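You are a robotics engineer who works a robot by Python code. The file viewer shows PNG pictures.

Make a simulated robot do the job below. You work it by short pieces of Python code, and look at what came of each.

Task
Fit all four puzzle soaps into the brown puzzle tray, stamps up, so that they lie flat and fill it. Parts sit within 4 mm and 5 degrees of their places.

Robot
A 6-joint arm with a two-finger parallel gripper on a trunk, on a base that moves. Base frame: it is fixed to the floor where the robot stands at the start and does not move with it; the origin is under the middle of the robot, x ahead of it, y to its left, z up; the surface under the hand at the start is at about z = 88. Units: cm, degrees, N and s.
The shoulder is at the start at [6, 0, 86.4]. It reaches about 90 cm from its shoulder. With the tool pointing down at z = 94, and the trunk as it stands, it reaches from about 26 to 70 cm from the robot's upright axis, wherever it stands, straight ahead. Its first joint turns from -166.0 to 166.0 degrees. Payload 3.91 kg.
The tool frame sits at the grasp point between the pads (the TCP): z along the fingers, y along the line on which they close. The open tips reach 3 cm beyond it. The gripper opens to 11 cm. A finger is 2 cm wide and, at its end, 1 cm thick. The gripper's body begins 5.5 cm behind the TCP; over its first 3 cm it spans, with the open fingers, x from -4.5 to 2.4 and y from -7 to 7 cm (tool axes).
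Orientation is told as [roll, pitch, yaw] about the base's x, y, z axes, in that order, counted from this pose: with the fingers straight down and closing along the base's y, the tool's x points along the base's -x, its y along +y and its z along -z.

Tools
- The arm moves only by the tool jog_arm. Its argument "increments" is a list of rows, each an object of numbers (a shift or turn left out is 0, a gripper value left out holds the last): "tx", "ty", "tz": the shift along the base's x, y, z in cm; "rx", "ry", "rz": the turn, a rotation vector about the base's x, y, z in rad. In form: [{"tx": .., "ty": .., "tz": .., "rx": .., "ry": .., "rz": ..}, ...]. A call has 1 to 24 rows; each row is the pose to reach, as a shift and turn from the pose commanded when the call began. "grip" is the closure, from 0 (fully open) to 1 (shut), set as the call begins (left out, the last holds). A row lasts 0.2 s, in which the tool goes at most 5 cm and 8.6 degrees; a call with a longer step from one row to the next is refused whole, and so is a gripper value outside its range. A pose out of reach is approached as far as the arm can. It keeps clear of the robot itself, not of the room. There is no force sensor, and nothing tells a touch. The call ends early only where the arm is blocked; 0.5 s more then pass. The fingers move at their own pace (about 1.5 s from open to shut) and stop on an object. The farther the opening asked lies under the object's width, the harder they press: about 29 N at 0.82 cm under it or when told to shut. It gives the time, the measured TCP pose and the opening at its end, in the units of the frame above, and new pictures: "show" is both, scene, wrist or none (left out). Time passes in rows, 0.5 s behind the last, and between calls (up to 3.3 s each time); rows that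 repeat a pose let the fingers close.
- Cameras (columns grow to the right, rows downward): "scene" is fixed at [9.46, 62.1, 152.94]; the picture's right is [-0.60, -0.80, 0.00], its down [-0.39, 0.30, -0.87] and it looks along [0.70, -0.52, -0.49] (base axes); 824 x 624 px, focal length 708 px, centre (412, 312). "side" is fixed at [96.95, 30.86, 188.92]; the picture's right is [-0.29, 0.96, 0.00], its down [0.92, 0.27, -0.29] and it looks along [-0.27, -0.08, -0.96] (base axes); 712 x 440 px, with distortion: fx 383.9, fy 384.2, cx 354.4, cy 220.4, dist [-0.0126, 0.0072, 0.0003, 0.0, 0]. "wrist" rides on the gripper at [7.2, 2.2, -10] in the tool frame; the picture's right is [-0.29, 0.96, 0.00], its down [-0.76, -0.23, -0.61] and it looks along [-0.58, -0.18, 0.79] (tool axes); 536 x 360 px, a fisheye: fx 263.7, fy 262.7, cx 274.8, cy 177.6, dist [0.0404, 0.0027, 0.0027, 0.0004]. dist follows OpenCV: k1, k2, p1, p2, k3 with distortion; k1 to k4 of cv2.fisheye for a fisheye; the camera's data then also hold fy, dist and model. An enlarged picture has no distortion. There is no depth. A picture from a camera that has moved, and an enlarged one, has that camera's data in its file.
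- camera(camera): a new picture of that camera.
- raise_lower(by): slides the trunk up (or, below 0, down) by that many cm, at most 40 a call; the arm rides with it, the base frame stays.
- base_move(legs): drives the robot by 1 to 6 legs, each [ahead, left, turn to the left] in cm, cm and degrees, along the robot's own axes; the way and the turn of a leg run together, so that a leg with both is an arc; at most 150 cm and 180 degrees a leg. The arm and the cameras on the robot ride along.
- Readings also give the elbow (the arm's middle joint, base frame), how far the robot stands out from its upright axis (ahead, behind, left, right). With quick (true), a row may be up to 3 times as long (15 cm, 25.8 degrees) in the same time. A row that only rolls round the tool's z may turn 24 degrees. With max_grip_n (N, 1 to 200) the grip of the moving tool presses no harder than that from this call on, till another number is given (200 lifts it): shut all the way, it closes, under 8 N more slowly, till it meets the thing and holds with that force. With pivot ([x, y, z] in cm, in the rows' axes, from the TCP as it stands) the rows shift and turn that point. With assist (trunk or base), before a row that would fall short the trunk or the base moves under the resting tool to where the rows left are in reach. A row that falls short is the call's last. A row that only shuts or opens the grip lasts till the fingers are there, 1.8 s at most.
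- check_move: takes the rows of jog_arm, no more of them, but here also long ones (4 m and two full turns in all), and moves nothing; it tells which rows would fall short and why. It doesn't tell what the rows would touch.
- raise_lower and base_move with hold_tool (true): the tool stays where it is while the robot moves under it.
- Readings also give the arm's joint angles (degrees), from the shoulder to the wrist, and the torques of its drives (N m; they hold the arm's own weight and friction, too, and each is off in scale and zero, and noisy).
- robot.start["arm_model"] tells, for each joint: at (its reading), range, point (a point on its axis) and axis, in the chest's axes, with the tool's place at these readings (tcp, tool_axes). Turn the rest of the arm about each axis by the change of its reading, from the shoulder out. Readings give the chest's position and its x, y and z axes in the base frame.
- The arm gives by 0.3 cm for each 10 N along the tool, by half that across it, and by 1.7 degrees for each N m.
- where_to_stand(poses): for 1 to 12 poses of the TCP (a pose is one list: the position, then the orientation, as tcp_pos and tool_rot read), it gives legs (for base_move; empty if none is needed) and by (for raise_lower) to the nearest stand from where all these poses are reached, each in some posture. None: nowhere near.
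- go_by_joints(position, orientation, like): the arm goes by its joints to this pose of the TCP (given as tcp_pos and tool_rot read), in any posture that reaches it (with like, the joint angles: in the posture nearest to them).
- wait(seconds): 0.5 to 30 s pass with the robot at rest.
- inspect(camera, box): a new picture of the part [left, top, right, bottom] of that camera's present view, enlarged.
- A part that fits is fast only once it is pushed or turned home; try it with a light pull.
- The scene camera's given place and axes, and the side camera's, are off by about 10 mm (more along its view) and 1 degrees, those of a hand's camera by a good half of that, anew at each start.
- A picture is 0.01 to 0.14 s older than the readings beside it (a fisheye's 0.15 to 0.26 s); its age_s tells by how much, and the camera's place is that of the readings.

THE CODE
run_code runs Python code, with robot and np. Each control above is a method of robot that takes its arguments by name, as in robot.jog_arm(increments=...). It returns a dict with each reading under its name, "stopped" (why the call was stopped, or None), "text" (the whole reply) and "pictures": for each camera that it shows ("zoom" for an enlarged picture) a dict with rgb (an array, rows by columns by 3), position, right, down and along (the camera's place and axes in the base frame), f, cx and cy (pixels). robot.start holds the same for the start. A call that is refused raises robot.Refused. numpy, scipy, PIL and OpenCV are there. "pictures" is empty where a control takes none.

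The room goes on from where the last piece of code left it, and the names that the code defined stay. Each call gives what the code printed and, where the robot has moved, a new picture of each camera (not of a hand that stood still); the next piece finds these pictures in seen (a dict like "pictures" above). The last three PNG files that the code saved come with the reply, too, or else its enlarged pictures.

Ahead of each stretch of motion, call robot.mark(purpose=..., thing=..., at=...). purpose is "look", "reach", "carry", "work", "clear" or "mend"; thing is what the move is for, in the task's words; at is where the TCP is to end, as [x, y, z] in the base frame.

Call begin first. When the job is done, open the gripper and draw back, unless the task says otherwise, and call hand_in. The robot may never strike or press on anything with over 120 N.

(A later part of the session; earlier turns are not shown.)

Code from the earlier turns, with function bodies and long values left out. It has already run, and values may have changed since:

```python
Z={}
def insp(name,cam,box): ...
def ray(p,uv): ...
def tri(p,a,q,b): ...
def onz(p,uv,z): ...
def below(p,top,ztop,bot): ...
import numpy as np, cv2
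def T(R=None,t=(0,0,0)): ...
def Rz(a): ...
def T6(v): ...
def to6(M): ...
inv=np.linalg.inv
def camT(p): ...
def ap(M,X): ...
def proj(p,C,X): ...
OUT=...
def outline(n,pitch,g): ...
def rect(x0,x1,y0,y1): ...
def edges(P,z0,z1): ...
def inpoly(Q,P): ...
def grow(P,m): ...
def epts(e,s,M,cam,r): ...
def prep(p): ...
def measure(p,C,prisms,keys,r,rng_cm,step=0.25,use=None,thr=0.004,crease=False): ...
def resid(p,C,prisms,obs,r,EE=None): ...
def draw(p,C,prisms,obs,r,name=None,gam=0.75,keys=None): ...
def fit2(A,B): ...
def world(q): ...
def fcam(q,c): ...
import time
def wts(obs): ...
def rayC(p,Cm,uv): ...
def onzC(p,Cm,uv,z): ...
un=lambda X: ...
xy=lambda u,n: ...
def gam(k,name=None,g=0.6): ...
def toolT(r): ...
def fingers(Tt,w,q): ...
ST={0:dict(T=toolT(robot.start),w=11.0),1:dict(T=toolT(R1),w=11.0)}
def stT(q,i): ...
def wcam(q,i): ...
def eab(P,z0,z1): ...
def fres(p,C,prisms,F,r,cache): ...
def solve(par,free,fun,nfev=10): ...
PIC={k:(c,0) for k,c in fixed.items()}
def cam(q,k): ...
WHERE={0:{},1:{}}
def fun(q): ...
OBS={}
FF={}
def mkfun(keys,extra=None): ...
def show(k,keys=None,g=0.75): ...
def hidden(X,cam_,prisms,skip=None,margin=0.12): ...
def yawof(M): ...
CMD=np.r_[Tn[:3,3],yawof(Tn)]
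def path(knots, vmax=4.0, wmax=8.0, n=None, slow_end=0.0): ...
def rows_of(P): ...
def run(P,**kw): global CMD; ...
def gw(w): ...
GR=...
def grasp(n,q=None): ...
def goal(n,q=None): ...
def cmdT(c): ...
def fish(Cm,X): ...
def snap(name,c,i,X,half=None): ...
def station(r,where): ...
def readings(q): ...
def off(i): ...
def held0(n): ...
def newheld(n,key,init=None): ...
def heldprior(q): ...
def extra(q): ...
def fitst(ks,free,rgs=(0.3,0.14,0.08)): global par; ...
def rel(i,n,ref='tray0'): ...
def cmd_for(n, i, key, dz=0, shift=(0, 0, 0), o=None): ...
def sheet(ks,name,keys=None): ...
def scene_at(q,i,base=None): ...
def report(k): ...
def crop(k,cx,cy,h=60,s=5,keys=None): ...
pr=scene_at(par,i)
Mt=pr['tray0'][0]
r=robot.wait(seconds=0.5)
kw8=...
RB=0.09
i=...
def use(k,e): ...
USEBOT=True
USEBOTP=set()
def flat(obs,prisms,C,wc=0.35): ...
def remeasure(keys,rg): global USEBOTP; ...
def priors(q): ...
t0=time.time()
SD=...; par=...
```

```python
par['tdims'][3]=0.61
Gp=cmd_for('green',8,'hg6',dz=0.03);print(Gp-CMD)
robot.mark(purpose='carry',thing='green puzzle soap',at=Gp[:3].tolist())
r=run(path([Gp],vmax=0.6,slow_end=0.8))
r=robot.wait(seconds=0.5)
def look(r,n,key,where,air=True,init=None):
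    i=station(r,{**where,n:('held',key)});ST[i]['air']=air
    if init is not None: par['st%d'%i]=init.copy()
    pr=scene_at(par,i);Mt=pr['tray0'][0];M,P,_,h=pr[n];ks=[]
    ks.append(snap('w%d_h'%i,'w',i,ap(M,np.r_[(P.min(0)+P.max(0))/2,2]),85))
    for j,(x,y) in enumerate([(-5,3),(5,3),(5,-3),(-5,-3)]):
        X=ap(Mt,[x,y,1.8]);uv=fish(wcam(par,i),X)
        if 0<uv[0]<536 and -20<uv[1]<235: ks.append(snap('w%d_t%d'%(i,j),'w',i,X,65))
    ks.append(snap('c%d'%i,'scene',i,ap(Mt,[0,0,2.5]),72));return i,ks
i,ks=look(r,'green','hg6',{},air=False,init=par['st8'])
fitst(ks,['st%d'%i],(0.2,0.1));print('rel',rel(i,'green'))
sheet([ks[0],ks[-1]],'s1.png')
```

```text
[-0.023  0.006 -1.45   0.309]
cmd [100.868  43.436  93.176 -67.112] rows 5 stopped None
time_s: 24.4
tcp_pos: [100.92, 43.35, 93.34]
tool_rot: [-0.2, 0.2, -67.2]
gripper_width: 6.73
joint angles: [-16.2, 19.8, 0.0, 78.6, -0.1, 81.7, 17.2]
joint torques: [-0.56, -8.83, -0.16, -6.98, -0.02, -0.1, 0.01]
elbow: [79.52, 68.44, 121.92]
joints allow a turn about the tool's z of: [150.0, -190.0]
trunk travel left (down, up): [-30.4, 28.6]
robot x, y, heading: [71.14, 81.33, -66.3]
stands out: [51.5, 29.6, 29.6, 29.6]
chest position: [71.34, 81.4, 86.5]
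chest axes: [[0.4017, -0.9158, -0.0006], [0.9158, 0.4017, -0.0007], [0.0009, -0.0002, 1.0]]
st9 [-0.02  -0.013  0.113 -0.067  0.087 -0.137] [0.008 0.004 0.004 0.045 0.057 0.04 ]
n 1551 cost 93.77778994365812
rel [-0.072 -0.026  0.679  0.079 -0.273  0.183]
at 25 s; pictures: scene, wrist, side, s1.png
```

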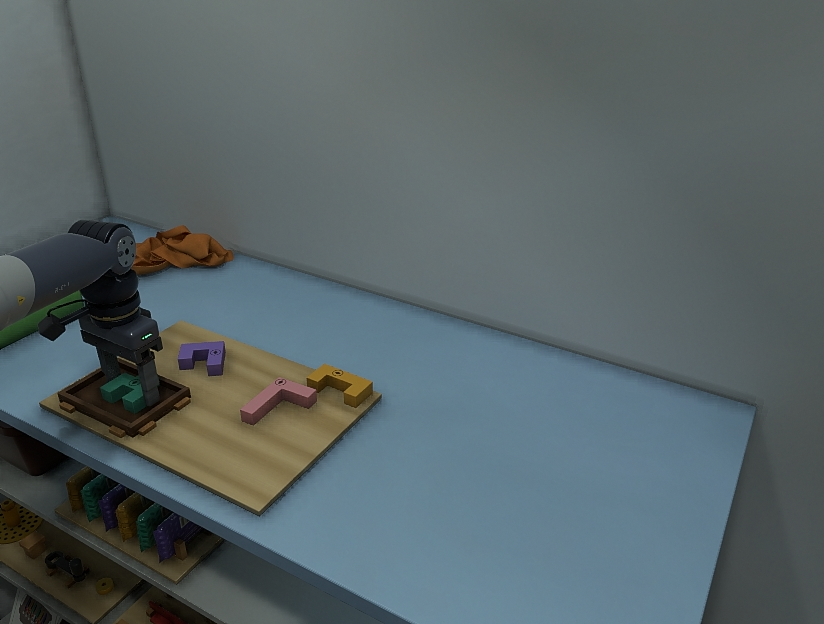

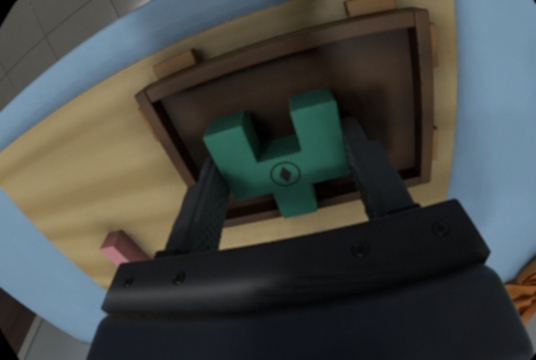

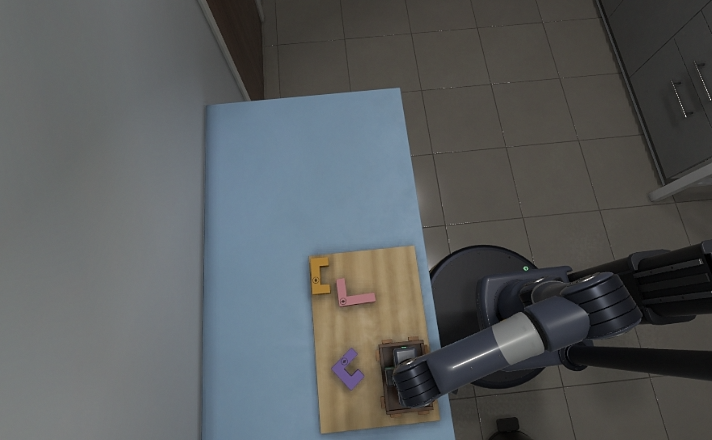

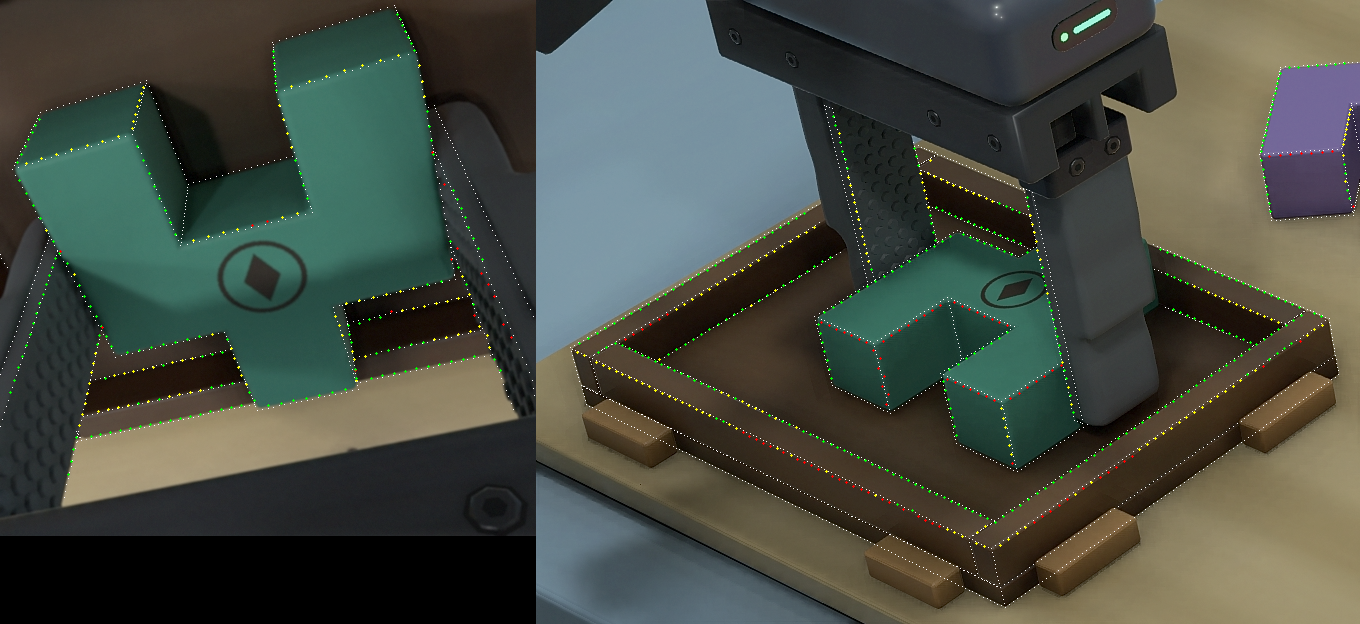

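```python
Gp=cmd_for('green',9,'hg6',dz=0.0,shift=(0,0,0.18));print(Gp-CMD)
r=run([Gp])
r=robot.wait(seconds=0.5)
i,ks=look(r,'green','hg6',{},air=False,init=par['st9'])
fitst(ks,['st%d'%i],(0.2,0.1));print('rel',rel(i,'green'))
```

```text
[ 0.056  0.052 -0.069 -0.003]
cmd [100.924  43.488  93.108 -67.115] rows 1 stopped None
time_s: 25.1
tcp_pos: [100.94, 43.35, 93.35]
tool_rot: [-0.2, 0.2, -67.2]
gripper_width: 6.73
joint angles: [-16.2, 19.8, 0.0, 78.6, -0.1, 81.7, 17.2]
joint torques: [0.23, -9.09, -0.08, -6.87, 0.02, -0.03, -0.03]
elbow: [79.52, 68.44, 121.92]
joints allow a turn about the tool's z of: [150.0, -190.0]
trunk travel left (down, up): [-30.4, 28.6]
robot x, y, heading: [71.15, 81.33, -66.3]
stands out: [51.5, 29.6, 29.6, 29.6]
chest position: [71.34, 81.4, 86.5]
chest axes: [[0.4016, -0.9158, -0.0006], [0.9158, 0.4016, -0.0007], [0.0009, -0.0002, 1.0]]
st10 [-0.08  -0.065  0.192 -0.084  0.067 -0.129] [0.008 0.004 0.004 0.046 0.058 0.04 ]
n 1568 cost 97.98455604346931
rel [-0.074 -0.026  0.688  0.056 -0.286  0.188]
at 26 s; pictures: scene, wrist, side, 123_zoom.png, 124_zoom.png, 125_zoom.png
```

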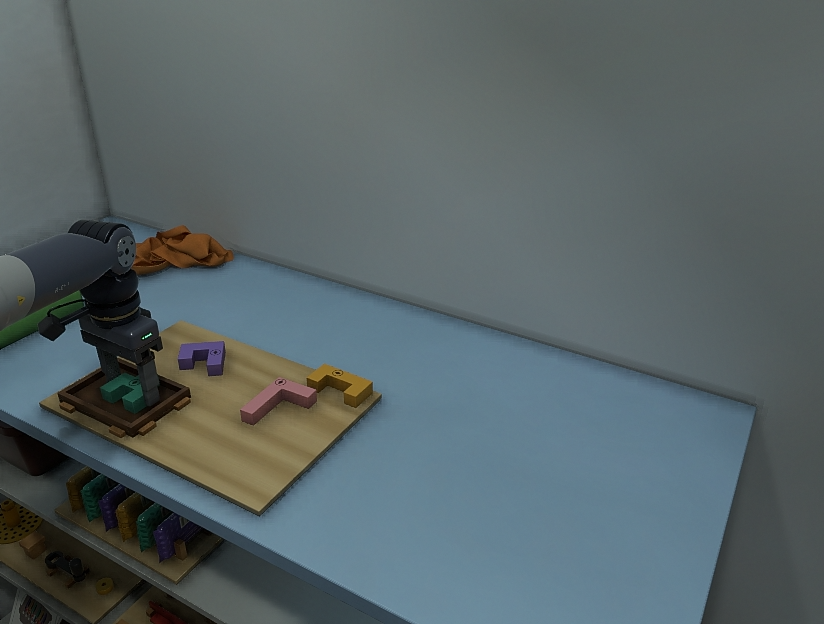

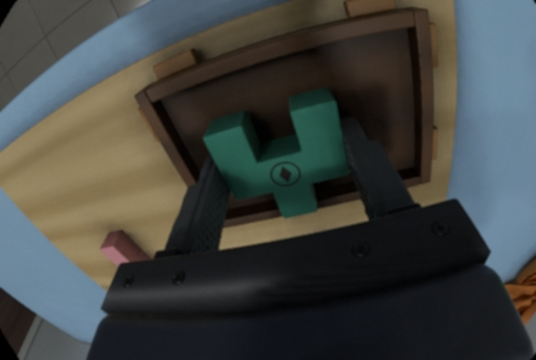

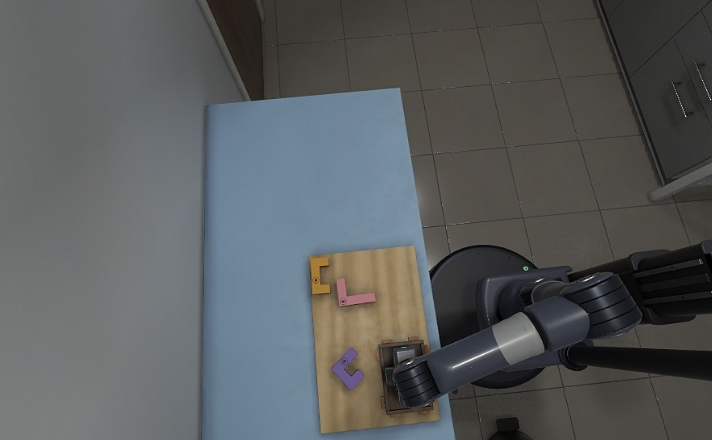

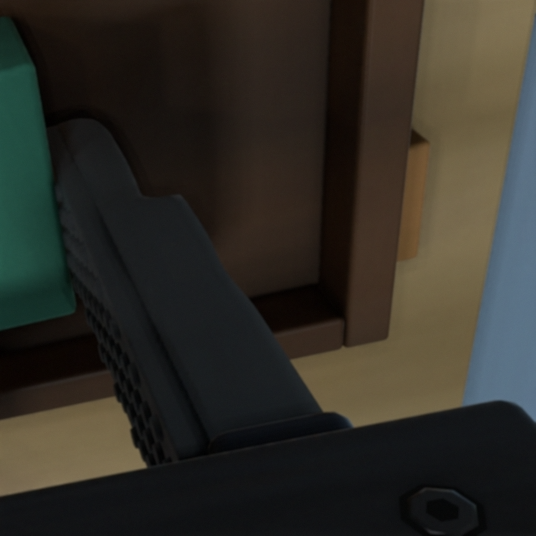

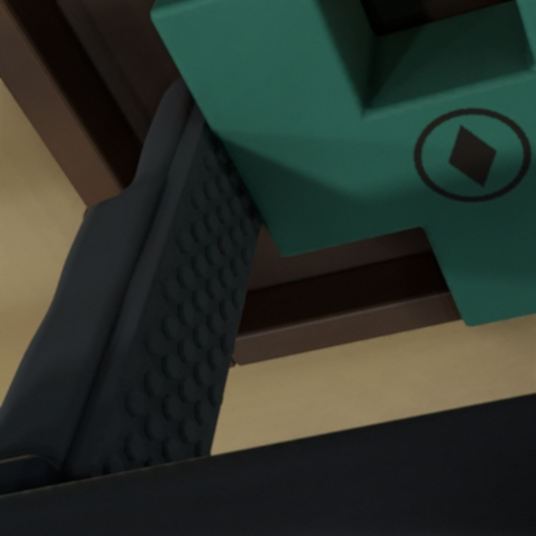

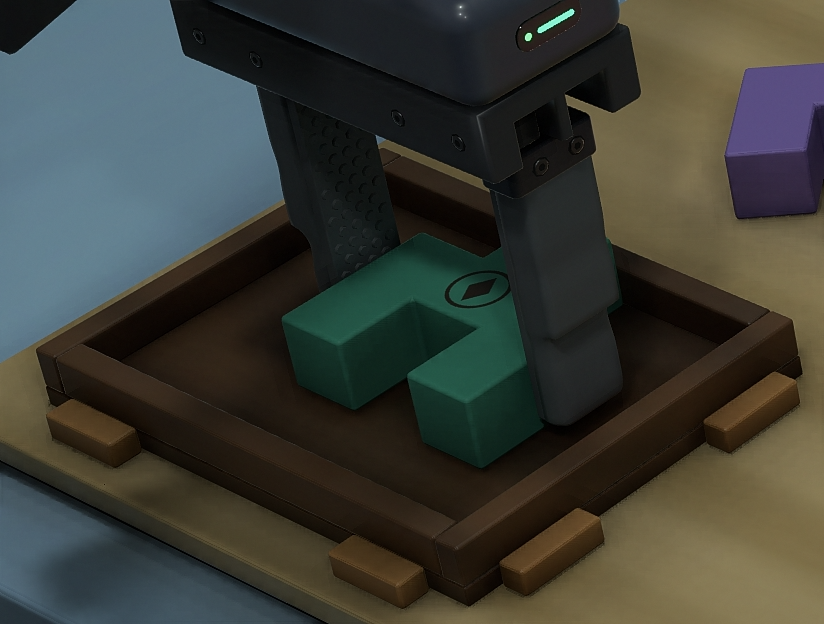

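```python
Ut=Rz(par['tray'][2])[:,0];Nt=Rz(par['tray'][2])[:,1]
Gp=CMD+np.r_[Ut*0.11+[0,0,-0.08],0]
r=run([Gp])
r=robot.wait(seconds=0.5)
i,ks=look(r,'green','hg6',{},air=False,init=par['st10'])
fitst(ks,['st%d'%i],(0.2,0.1));print('rel',rel(i,'green'))
sheet([ks[0],ks[-1]],'s1.png')
```

```text
cmd [101.026  43.53   93.028 -67.115] rows 1 stopped None
time_s: 26.2
tcp_pos: [100.99, 43.55, 93.24]
tool_rot: [-0.3, 0.2, -67.1]
gripper_width: 6.73
joint angles: [-16.6, 19.9, 0.0, 78.5, -0.1, 81.6, 17.5]
joint torques: [-0.42, -8.53, -0.03, -6.63, 0.01, -0.08, 0.01]
elbow: [79.95, 68.86, 121.57]
joints allow a turn about the tool's z of: [150.0, -190.0]
trunk travel left (down, up): [-30.4, 28.6]
robot x, y, heading: [71.14, 81.33, -66.3]
stands out: [51.5, 29.6, 29.6, 29.6]
chest position: [71.34, 81.4, 86.5]
chest axes: [[0.4016, -0.9158, -0.0005], [0.9158, 0.4016, -0.0007], [0.0008, -0.0002, 1.0]]
st11 [ 0.037 -0.006  0.194 -0.094  0.117 -0.137] [0.008 0.004 0.005 0.046 0.059 0.041]
n 1584 cost 103.38184723044841
rel [ 0.163 -0.016  0.61   0.067 -0.235  0.18 ]
at 27 s; pictures: scene, wrist, side, s1.png
```

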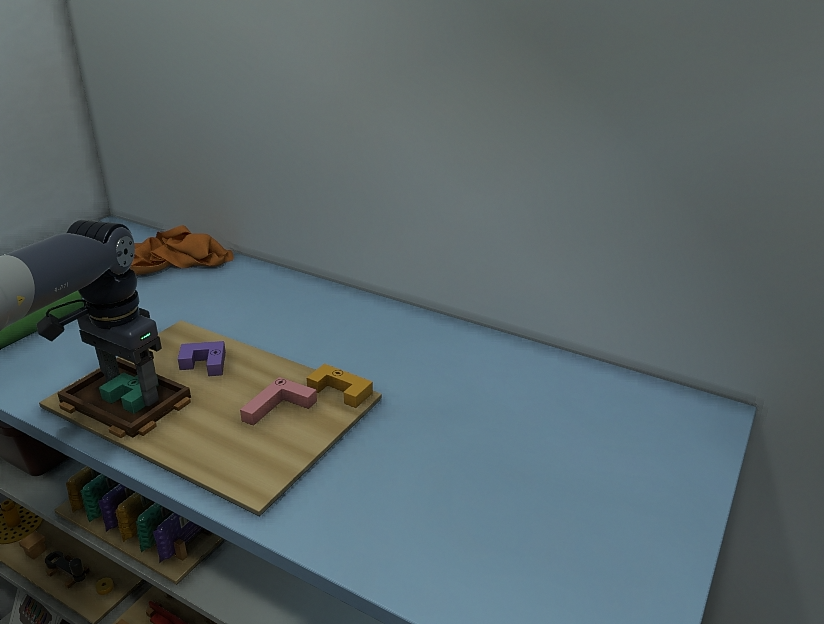

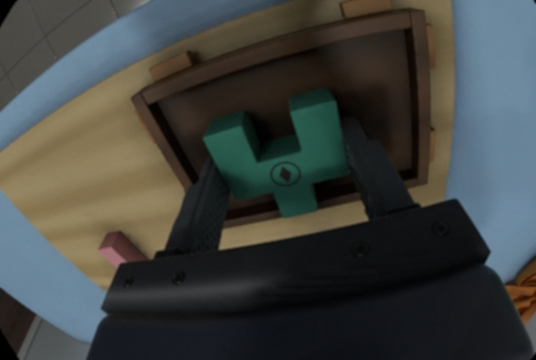

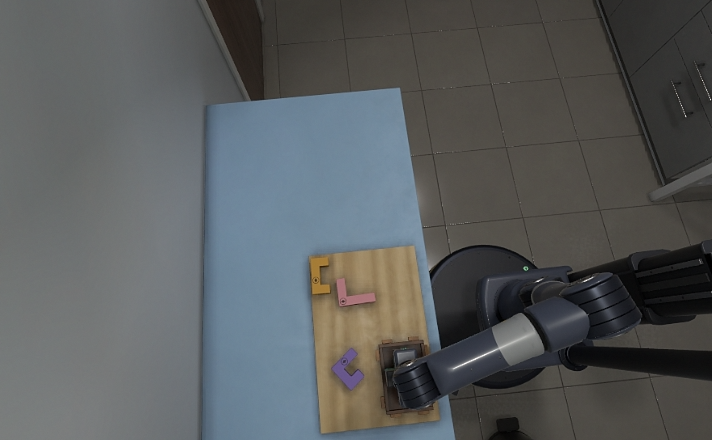

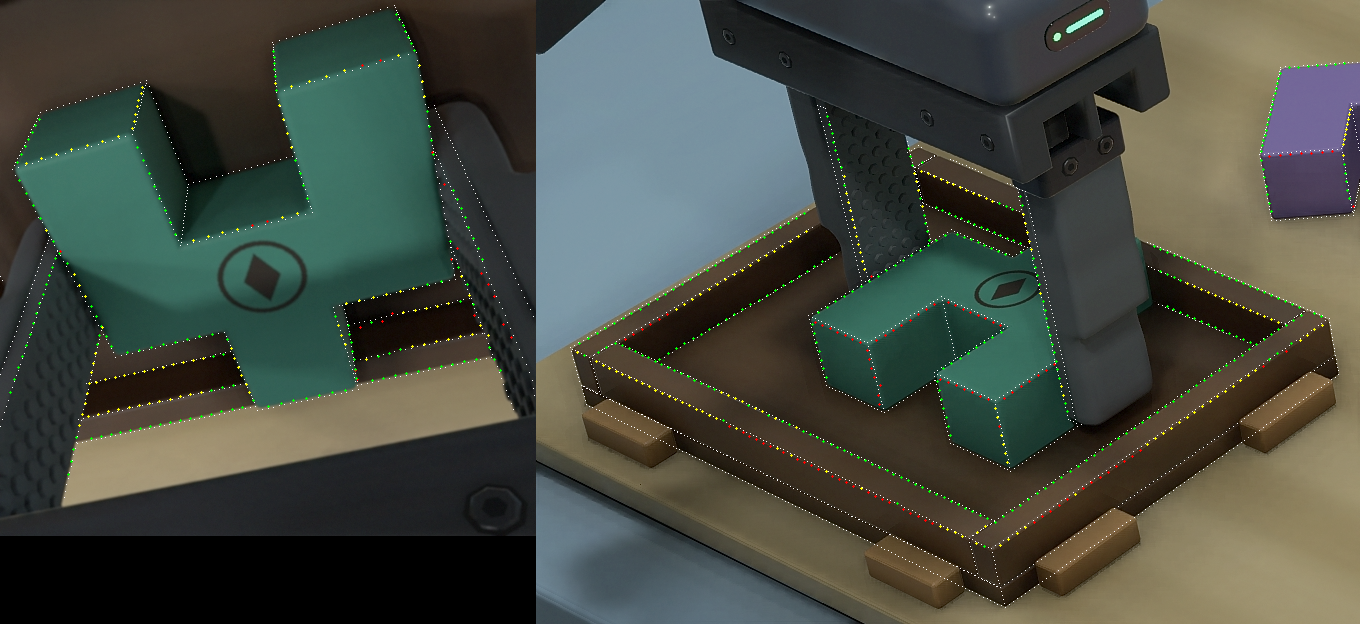

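```python
Gp=CMD+np.r_[-Ut*0.145+[0,0,0.02],0]
r=run([Gp])
r=robot.wait(seconds=0.5)
i,ks=look(r,'green','hg6',{},air=False,init=par['st11'])
fitst(ks,['st%d'%i],(0.2,0.1));print('rel',rel(i,'green'))
sheet([ks[0],ks[-1]],'s1.png')
```

```text
cmd [100.892  43.474  93.048 -67.115] rows 1 stopped None
time_s: 27.2
tcp_pos: [100.82, 43.46, 93.28]
tool_rot: [-0.3, 0.2, -67.2]
gripper_width: 6.73
joint angles: [-16.3, 19.8, 0.0, 78.7, -0.1, 81.6, 17.3]
joint torques: [0.67, -8.55, 0.01, -6.0, 0.01, -0.06, -0.04]
elbow: [79.76, 68.58, 121.68]
joints allow a turn about the tool's z of: [150.0, -190.0]
trunk travel left (down, up): [-30.4, 28.6]
robot x, y, heading: [71.15, 81.33, -66.3]
stands out: [51.4, 29.6, 29.6, 29.6]
chest position: [71.34, 81.41, 86.51]
chest axes: [[0.4017, -0.9158, -0.0005], [0.9158, 0.4017, -0.0007], [0.0008, -0.0001, 1.0]]
st12 [-0.039 -0.01   0.17  -0.11   0.135 -0.129] [0.008 0.004 0.004 0.045 0.058 0.041]
n 1587 cost 107.3361168571337
rel [-0.055  0.009  0.606  0.059 -0.213  0.188]
at 28 s; pictures: scene, wrist, side, s1.png
```

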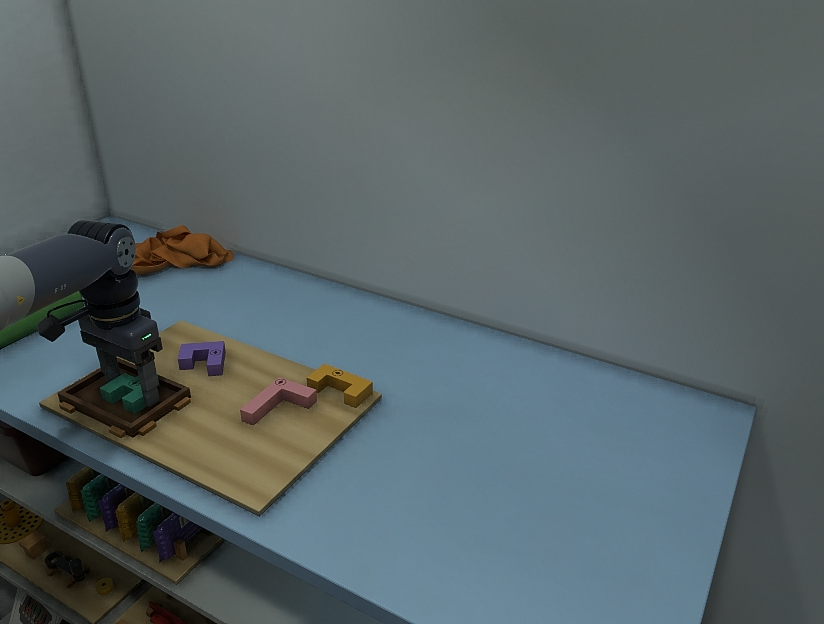

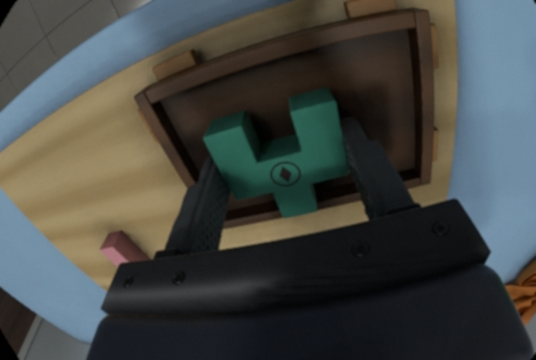

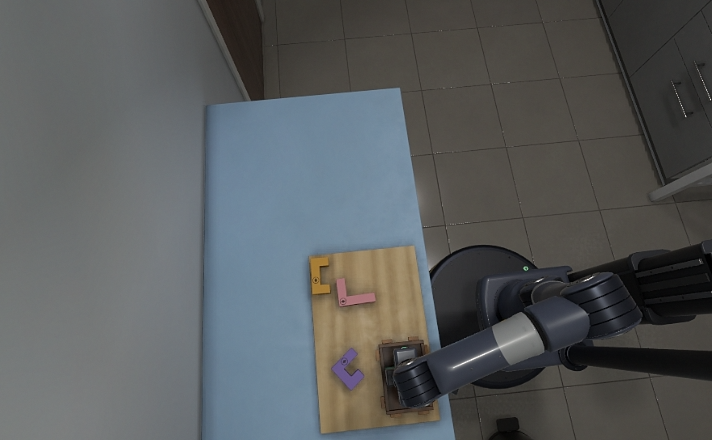

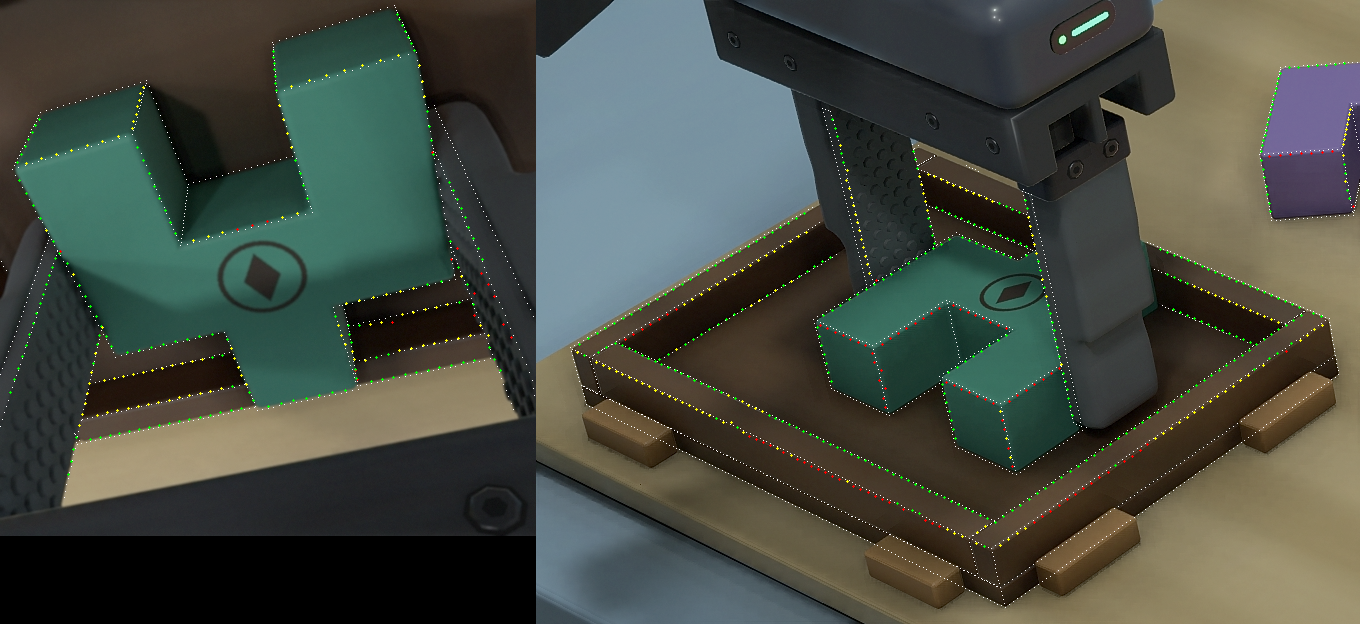

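```python
for n in ('purple','pink','yellow'): GR[n]['d']=0.88
robot.mark(purpose='clear',thing='green puzzle soap',at=(CMD[:3]+[0,0,3.5]).tolist())
r=run([CMD],grip=gw(8.4))
G=grasp('purple')-np.array([0,0,0.11,0])
robot.mark(purpose='reach',thing='purple puzzle soap',at=G[:3].tolist())
P=path([CMD+[0,0,3,0],CMD+[0,0,5,0],np.r_[G[:2],CMD[2]+5,G[3]],G+[0,0,2,0],G],vmax=3.2,slow_end=0.8);print(P)
r=run(P)
r=robot.wait(seconds=0.5)
par['tg']=np.array([-0.055,0.012,0.19]);PL={'green':('tray','tg')}
i=station(r,PL);pr=scene_at(par,i)
ks=[snap('w%d_h'%i,'w',i,ap(pr['purple'][0],[1.2,1.5,2]),85),snap('c%d'%i,'scene',i,ap(stT(par,i),[0,0,3])),snap('c%d_t'%i,'scene',i,ap(pr['tray0'][0],[0,0,2.5]),72),snap('s%d_t'%i,'side',i,ap(pr['tray0'][0],[0,0,2]),62)]
fitst(ks,['st%d'%i,'tg'],(0.3,0.14,0.08));print(to6(inv(stT(par,i))@pr['purple'][0]@inv(held0('purple'))))
sheet(ks[:2],'s1.png');sheet(ks[2:],'s2.png')
```

```text
cmd [100.892  43.474  93.048 -67.115] rows 1 stopped None
time_s: 28.3
tcp_pos: [100.99, 43.54, 93.05]
tool_rot: [-0.3, 0.1, -67.3]
gripper_width: 8.43
joint angles: [-16.4, 20.0, 0.0, 78.6, -0.2, 81.6, 17.4]
joint torques: [0.54, -8.98, 0.05, -6.4, 0.12, -0.07, -0.05]
elbow: [79.89, 68.43, 121.9]
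joints allow a turn about the tool's z of: [150.0, -190.0]
trunk travel left (down, up): [-30.4, 28.6]
robot x, y, heading: [71.14, 81.33, -66.3]
stands out: [51.5, 29.6, 29.6, 29.6]
chest position: [71.34, 81.4, 86.5]
chest axes: [[0.4016, -0.9158, -0.0005], [0.9158, 0.4016, -0.0007], [0.0008, -0.0002, 1.0]]
[[ 100.892   43.474   93.994  -67.115]
 [ 100.892   43.474   96.293  -67.115]
 [ 101.085   42.064   97.75   -72.401]
 [ 101.357   40.08    97.96   -79.837]
 [ 101.63    38.096   98.035  -87.274]
 [ 101.902   36.112   98.046  -94.71 ]
 [ 102.174   34.129   97.993 -102.147]
 [ 102.446   32.145   97.822 -109.583]
 [ 102.718   30.161   97.269 -117.02 ]
 [ 102.769   29.786   95.231 -118.426]
 [ 102.769   29.786   93.875 -118.426]
 [ 102.769   29.786   93.394 -118.426]]
cmd [ 102.769   29.786   93.394 -118.426] rows 12 stopped None
time_s: 31.2
tcp_pos: [102.88, 29.64, 93.62]
tool_rot: [0.0, 0.1, -118.4]
gripper_width: 8.43
joint angles: [-8.6, 39.6, 0.0, 49.2, 0.0, 91.3, 60.7]
joint torques: [-0.09, -13.32, -0.03, -6.77, 0.03, -0.01, -0.06]
elbow: [84.66, 58.06, 116.49]
joints allow a turn about the tool's z of: [110.0, -230.0]
trunk travel left (down, up): [-30.4, 28.6]
robot x, y, heading: [71.14, 81.33, -66.3]
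stands out: [65.9, 29.6, 29.6, 29.6]
chest position: [71.35, 81.37, 86.5]
chest axes: [[0.4016, -0.9158, -0.001], [0.9158, 0.4016, -0.0006], [0.001, -0.0006, 1.0]]
st13 [ 0.105 -0.02   0.106  0.104  0.014  0.094] [0.009 0.006 0.015 0.097 0.107 0.07 ]
tg [-0.067  0.003  0.22 ] [0.004 0.004 0.072]
n 1542 cost 107.7788402819008
[-0.032 -0.101 -0.004 -0.062 -0.085  0.094]
at 32 s; pictures: scene, wrist, side, s1.png, s2.png
```

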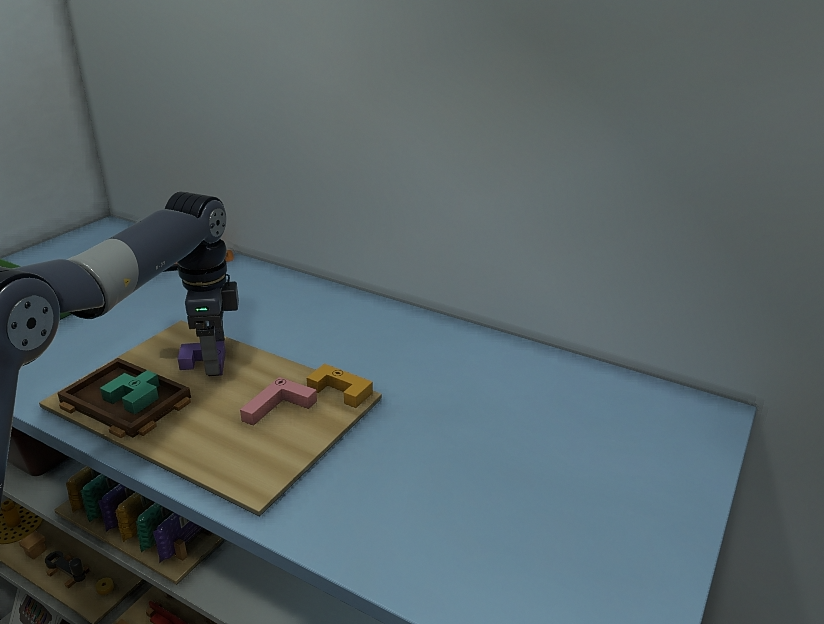

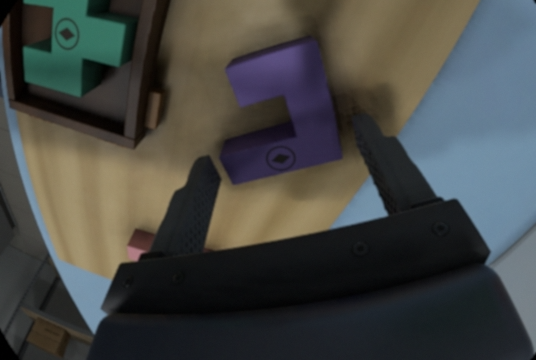

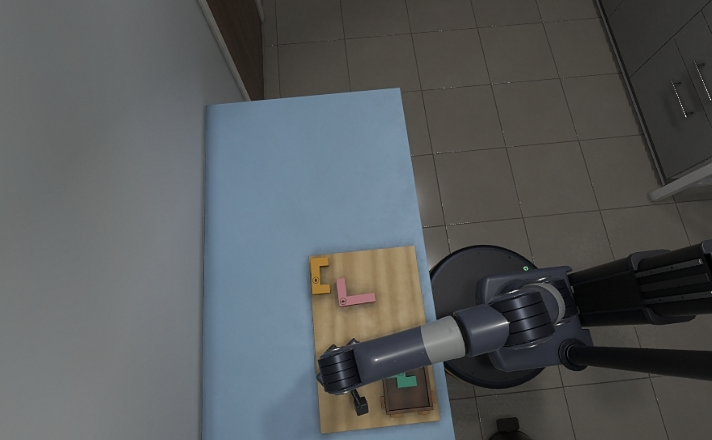

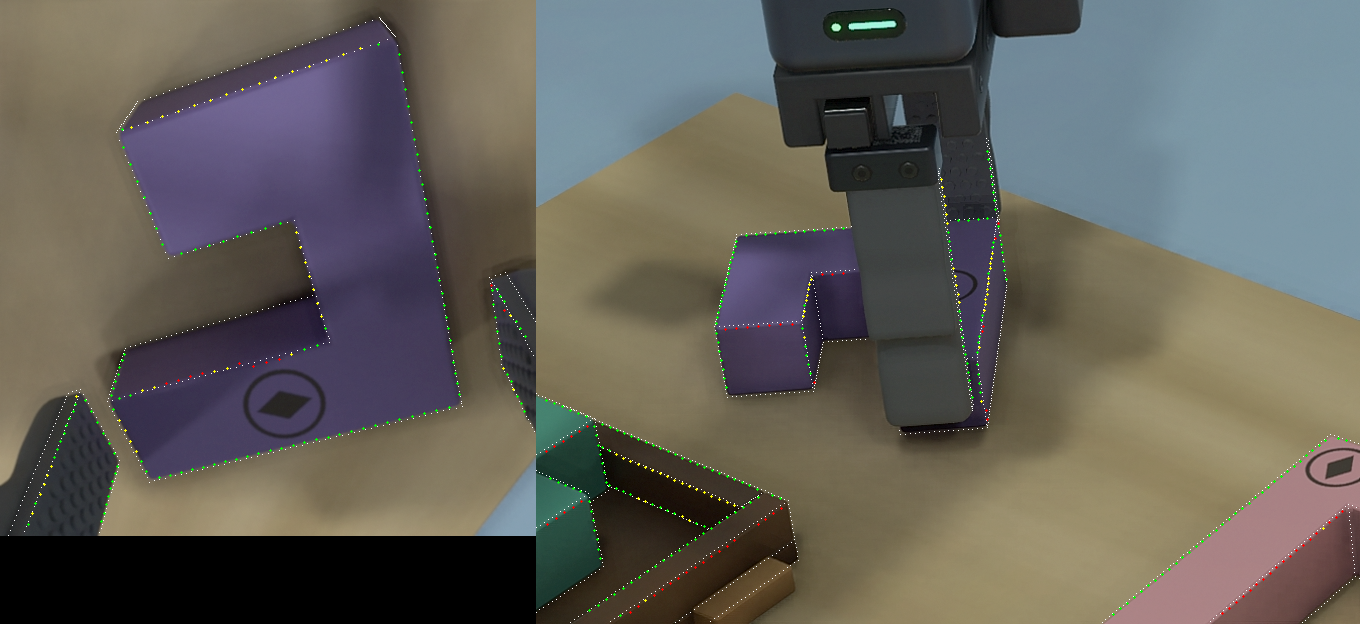

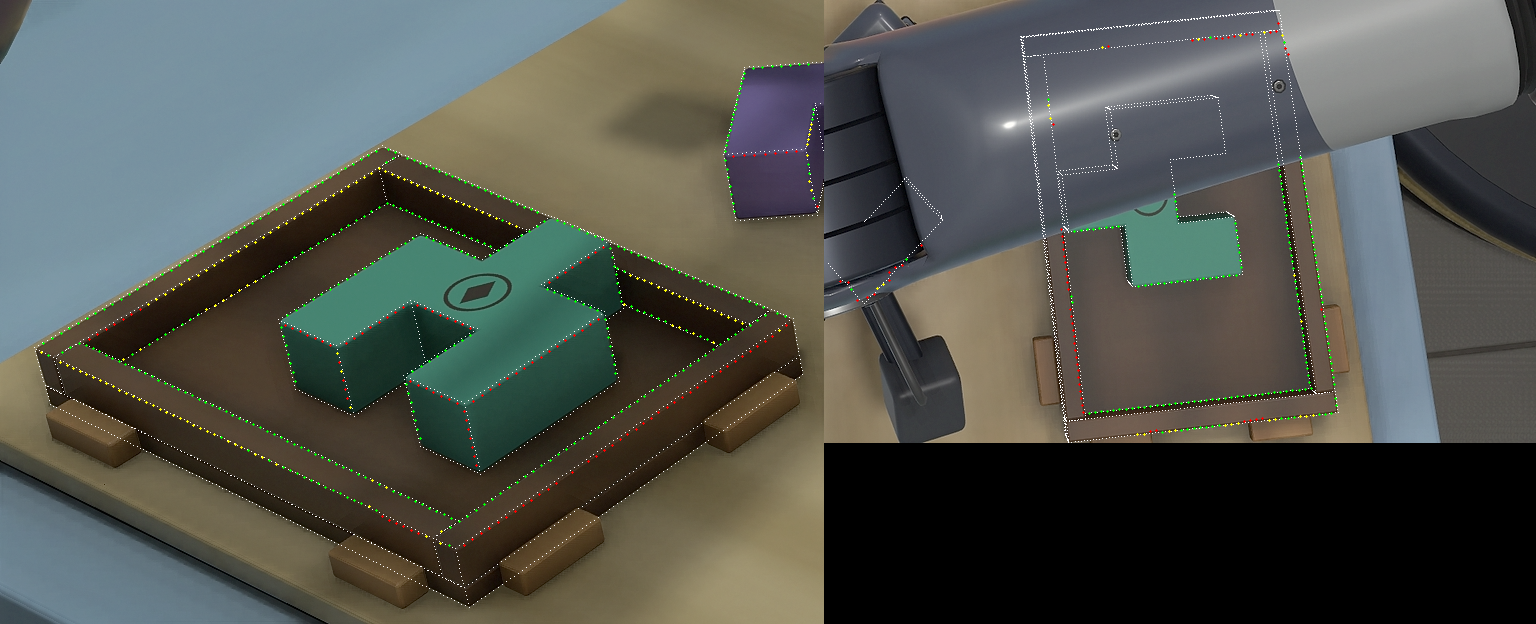

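```python
PIC.pop('s13_t',None)
r=run([CMD],grip=1.0)
robot.mark(purpose='carry',thing='purple puzzle soap',at=goal('purple')[:3].tolist())
r=run(path([CMD+[0,0,1.0,0]],vmax=0.45))
if r['gripper_width']>6.5:
    newheld('purple','hp');i=station(r,{**PL,'purple':('held','hp')});ST[i]['air']=True;pr=scene_at(par,i)
    ks=[snap('w%d_h'%i,'w',i,ap(pr['purple'][0],[1.2,1.5,2]),85),snap('c%d'%i,'scene',i,ap(stT(par,i),[0,0,3])),snap('w%d_t'%i,'w',i,ap(pr['tray0'][0],[-3,-2,2]),70)]
    fitst(ks,['st%d'%i,'hp']);print(to6(scene_at(par,i)['purple'][0]))
    sheet(ks[:2],'s1.png')
```

```text
cmd [ 102.769   29.786   93.394 -118.426] rows 1 stopped None
time_s: 32.8
tcp_pos: [102.89, 29.65, 93.67]
tool_rot: [-0.1, 0.1, -118.4]
gripper_width: 6.73
joint angles: [-8.7, 39.7, 0.0, 49.0, 0.0, 91.5, 60.8]
joint torques: [-0.07, -12.03, 0.05, -6.16, 0.05, 0.02, -0.02]
elbow: [84.93, 58.29, 116.42]
joints allow a turn about the tool's z of: [110.0, -230.0]
trunk travel left (down, up): [-30.4, 28.6]
robot x, y, heading: [71.14, 81.33, -66.3]
stands out: [65.9, 29.6, 29.6, 29.6]
chest position: [71.34, 81.37, 86.5]
chest axes: [[0.4016, -0.9158, -0.0009], [0.9158, 0.4016, -0.0006], [0.0009, -0.0005, 1.0]]
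cmd [ 102.769   29.786   94.394 -118.426] rows 5 stopped None
time_s: 34.3
tcp_pos: [102.99, 29.8, 94.44]
tool_rot: [-0.3, 0.0, -118.4]
gripper_width: 6.73
joint angles: [-8.6, 39.6, 0.0, 47.5, -0.1, 93.1, 60.7]
joint torques: [-0.02, -12.94, 0.03, -7.28, 0.05, 0.03, -0.04]
elbow: [85.02, 58.29, 116.28]
joints allow a turn about the tool's z of: [110.0, -230.0]
trunk travel left (down, up): [-30.4, 28.6]
robot x, y, heading: [71.15, 81.33, -66.3]
stands out: [65.9, 29.6, 29.6, 29.6]
chest position: [71.35, 81.36, 86.5]
chest axes: [[0.4016, -0.9158, -0.001], [0.9158, 0.4016, -0.0006], [0.001, -0.0007, 1.0]]
st14 [ 0.069 -0.076  0.088  0.244  0.232  0.021] [0.014 0.006 0.012 0.049 0.059 0.041]
hp [ 0.032  0.007 -0.037  0.081  0.053  0.269] [0.005 0.007 0.013 0.146 0.128 0.078]
n 1110 cost 84.33696546763605
[ 103.426   33.252   90.152    0.016    0.344 -118.136]
at 34 s; pictures: scene, wrist, side, s1.png
```

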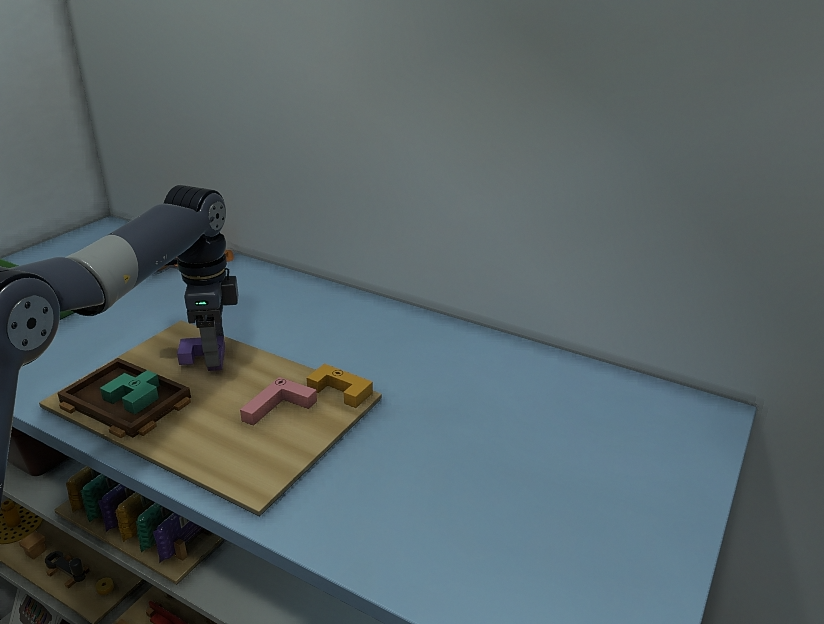

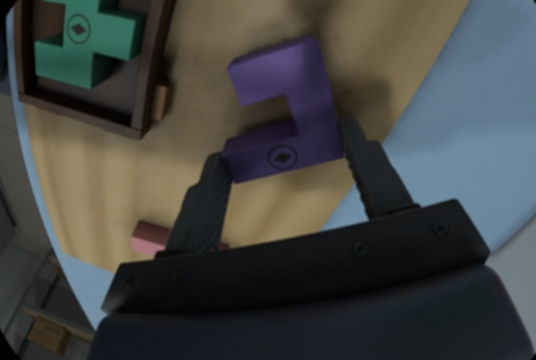

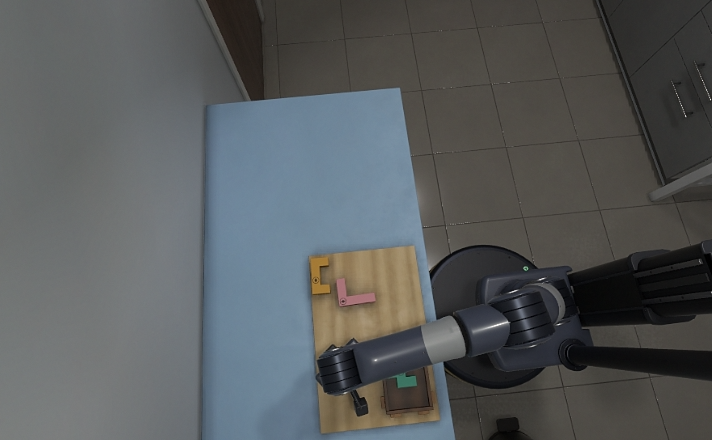

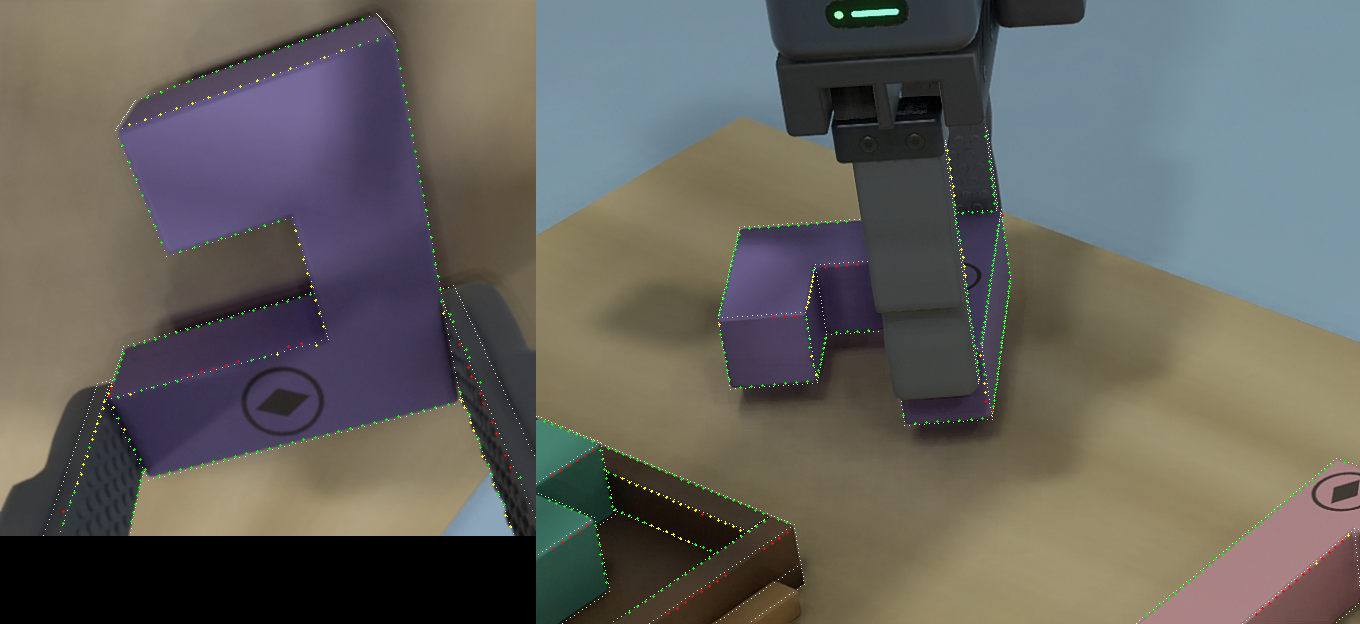

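```python
def cmd_for(n,i,key,dz=0,shift=(0,0,0),turn=0):
    pr=scene_at(par,i);Mt=pr['tray0'][0];c=np.r_[GR[n]['p'],0];Tt=stT(par,i);Mp=pr[n][0]
    dyaw=par['tray'][2]+shift[2]-np.degrees(np.arctan2(Mp[1,0]-Mp[0,1],Mp[0,0]+Mp[1,1]));dyaw=(dyaw+180)%360-180
    want=ap(Mt,c+[shift[0],shift[1],par['tdims'][3]+dz]);v=ap(Mp,c)-Tt[:3,3]
    return np.r_[want-Rz(dyaw)@v-par['st%d'%i][:3],ST[i]['cmd'][3]+dyaw]
Hv=cmd_for('purple',14,'hp',dz=2.6,shift=(-0.03,0,0.1));Hv[:2]+=par['st14'][:2]-[0.0,0.0];print(Hv)
y0=CMD[3];dy=Hv[3]-y0
P=path([CMD+[0,0,3.4,0.15*dy],np.r_[Hv[:2],CMD[2]+4.0,y0+0.9*dy],Hv],vmax=2.0,wmax=8.3,slow_end=0.5);print(P)
print(robot.check_move(increments=rows_of(P))['text'])
```

```text
[104.408  46.851  96.664  22.517]
[[ 102.772   29.814   94.776 -115.877]
 [ 102.797   30.068   95.528 -109.685]
 [ 102.853   30.657   96.25  -101.673]
 [ 102.928   31.44    96.787  -93.661]
 [ 103.016   32.358   97.193  -85.649]
 [ 103.114   33.379   97.501  -77.636]
 [ 103.22    34.479   97.732  -69.624]
 [ 103.332   35.645   97.9    -61.612]
 [ 103.449   36.865   98.016  -53.6  ]
 [ 103.571   38.132   98.087  -45.587]
 [ 103.694   39.415   98.125  -37.575]
 [ 103.814   40.669   98.138  -29.563]
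 [ 103.931   41.885   98.122  -21.551]
 [ 104.043   43.054   98.069  -13.538]
 [ 104.149   44.162   97.966   -5.526]
 [ 104.248   45.184   97.796    2.486]
 [ 104.333   46.076   97.522   10.498]
 [ 104.387   46.638   97.16    17.089]
 [ 104.406   46.832   96.823   21.095]
 [ 104.408   46.851   96.664   22.517]]
every row is in reach
at 34 s; pictures: scene, wrist, side
```

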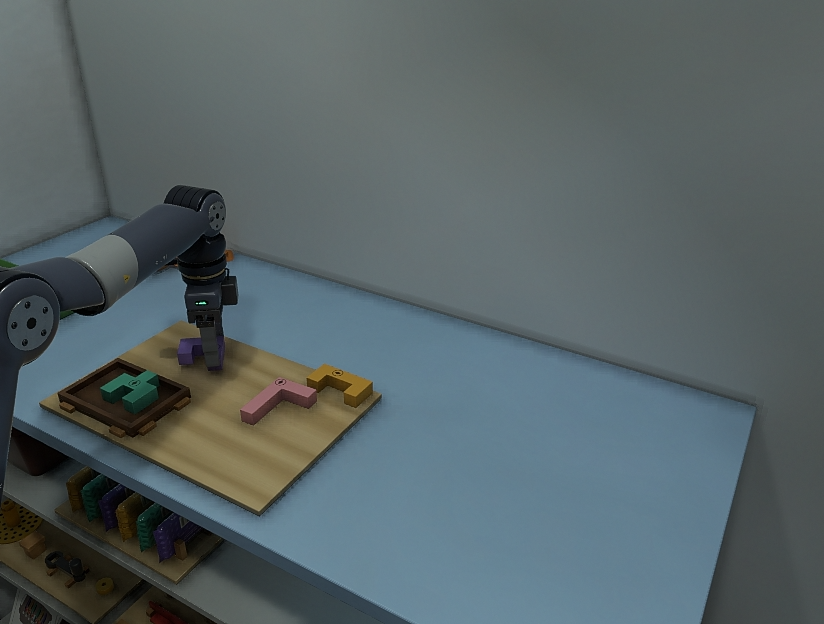

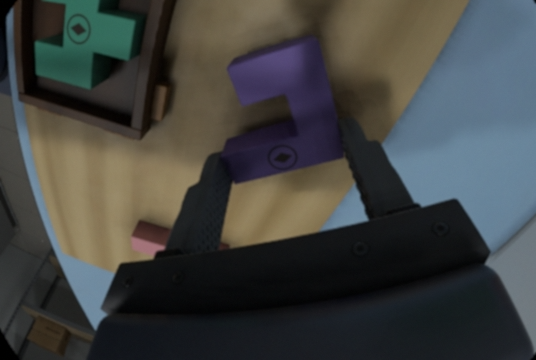

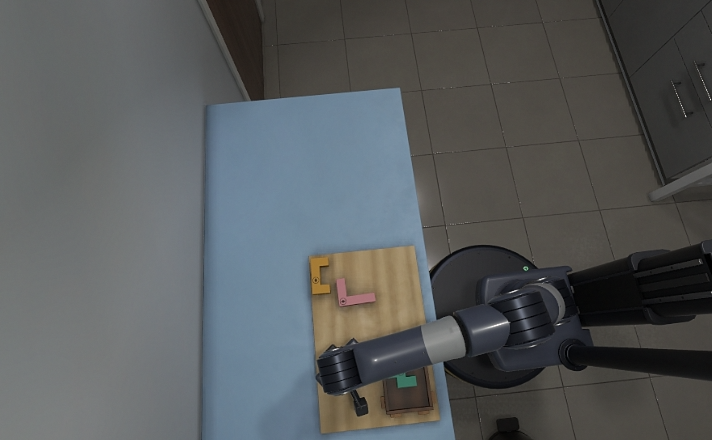

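```python
r=run(P)
r=robot.wait(seconds=0.5)
def gaps(i,n,others=None):
    # least plan-view gap from soap n (as it stands, dropped straight down) to walls and placed soaps
    pr=scene_at(par,i);Mi=inv(pr['tray0'][0]);out={}
    def poly(k): M,P,z0,z1=pr[k];return ap(Mi@M,np.c_[P,np.full(len(P),z0 if k==n else z1)])[:,:2]
    def dens(A): return np.vstack([a+(b-a)*np.linspace(0,1,60)[:,None] for a,b in zip(A,np.roll(A,-1,0))])
    A=poly(n)
    for k in ['tray1','tray2','tray3','tray4']+[k for k,v in WHERE[i].items() if v[0]=='tray' and k!=n]:
        B=poly(k);d=min(min(-cv2.pointPolygonTest((B*100).astype('f4'),tuple(map(float,x*100)),True) for x in dens(A)),min(-cv2.pointPolygonTest((A*100).astype('f4'),tuple(map(float,x*100)),True) for x in dens(B)))/100
        if d<1: out[k]=round(d,3)
    return out
i,ks=look(r,'purple','hp',PL)
fitst(ks,['st%d'%i],(0.35,0.15));fitst(ks,['st%d'%i,'hp','tg'],(0.1,0.08));print('rel',rel(i,'purple'),gaps(i,'purple'))
sheet([ks[0],ks[-1]],'s1.png');sheet(ks[1:-1],'s2.png')
```

```text
cmd [104.408  46.851  96.664  22.517] rows 20 stopped None
time_s: 38.6
tcp_pos: [104.34, 46.91, 96.73]
tool_rot: [0.2, 0.0, 22.3]
gripper_width: 6.73
joint angles: [-22.8, 18.7, 0.0, 74.1, 0.1, 87.3, -65.8]
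joint torques: [-0.02, -9.01, 0.04, -6.83, -0.06, -0.06, 0.0]
elbow: [80.15, 69.57, 121.82]
joints allow a turn about the tool's z of: [230.0, -100.0]
trunk travel left (down, up): [-30.4, 28.6]
robot x, y, heading: [71.15, 81.33, -66.3]
stands out: [50.6, 29.6, 29.6, 29.6]
chest position: [71.34, 81.41, 86.5]
chest axes: [[0.4016, -0.9158, -0.0005], [0.9158, 0.4016, -0.0008], [0.0009, -0.0002, 1.0]]
st15 [-0.009 -0.041  0.035  0.068 -0.117 -0.203] [0.005 0.004 0.005 0.033 0.043 0.033]
n 1946 cost 140.91533065904082
st15 [-0.021 -0.034  0.025  0.005 -0.231 -0.199] [0.009 0.004 0.005 0.037 0.058 0.038]
hp [ 0.016  0.011 -0.012  0.249  0.233  0.102] [0.004 0.005 0.009 0.129 0.086 0.056]
tg [-0.069  0.008  0.199] [0.005 0.004 0.06 ]
n 1936 cost 122.9558245741388
rel [-0.051 -0.011  3.164  0.166  0.017 -0.287] {'tray4': 0.115, 'green': 0.091}
at 39 s; pictures: scene, wrist, side, s1.png
```

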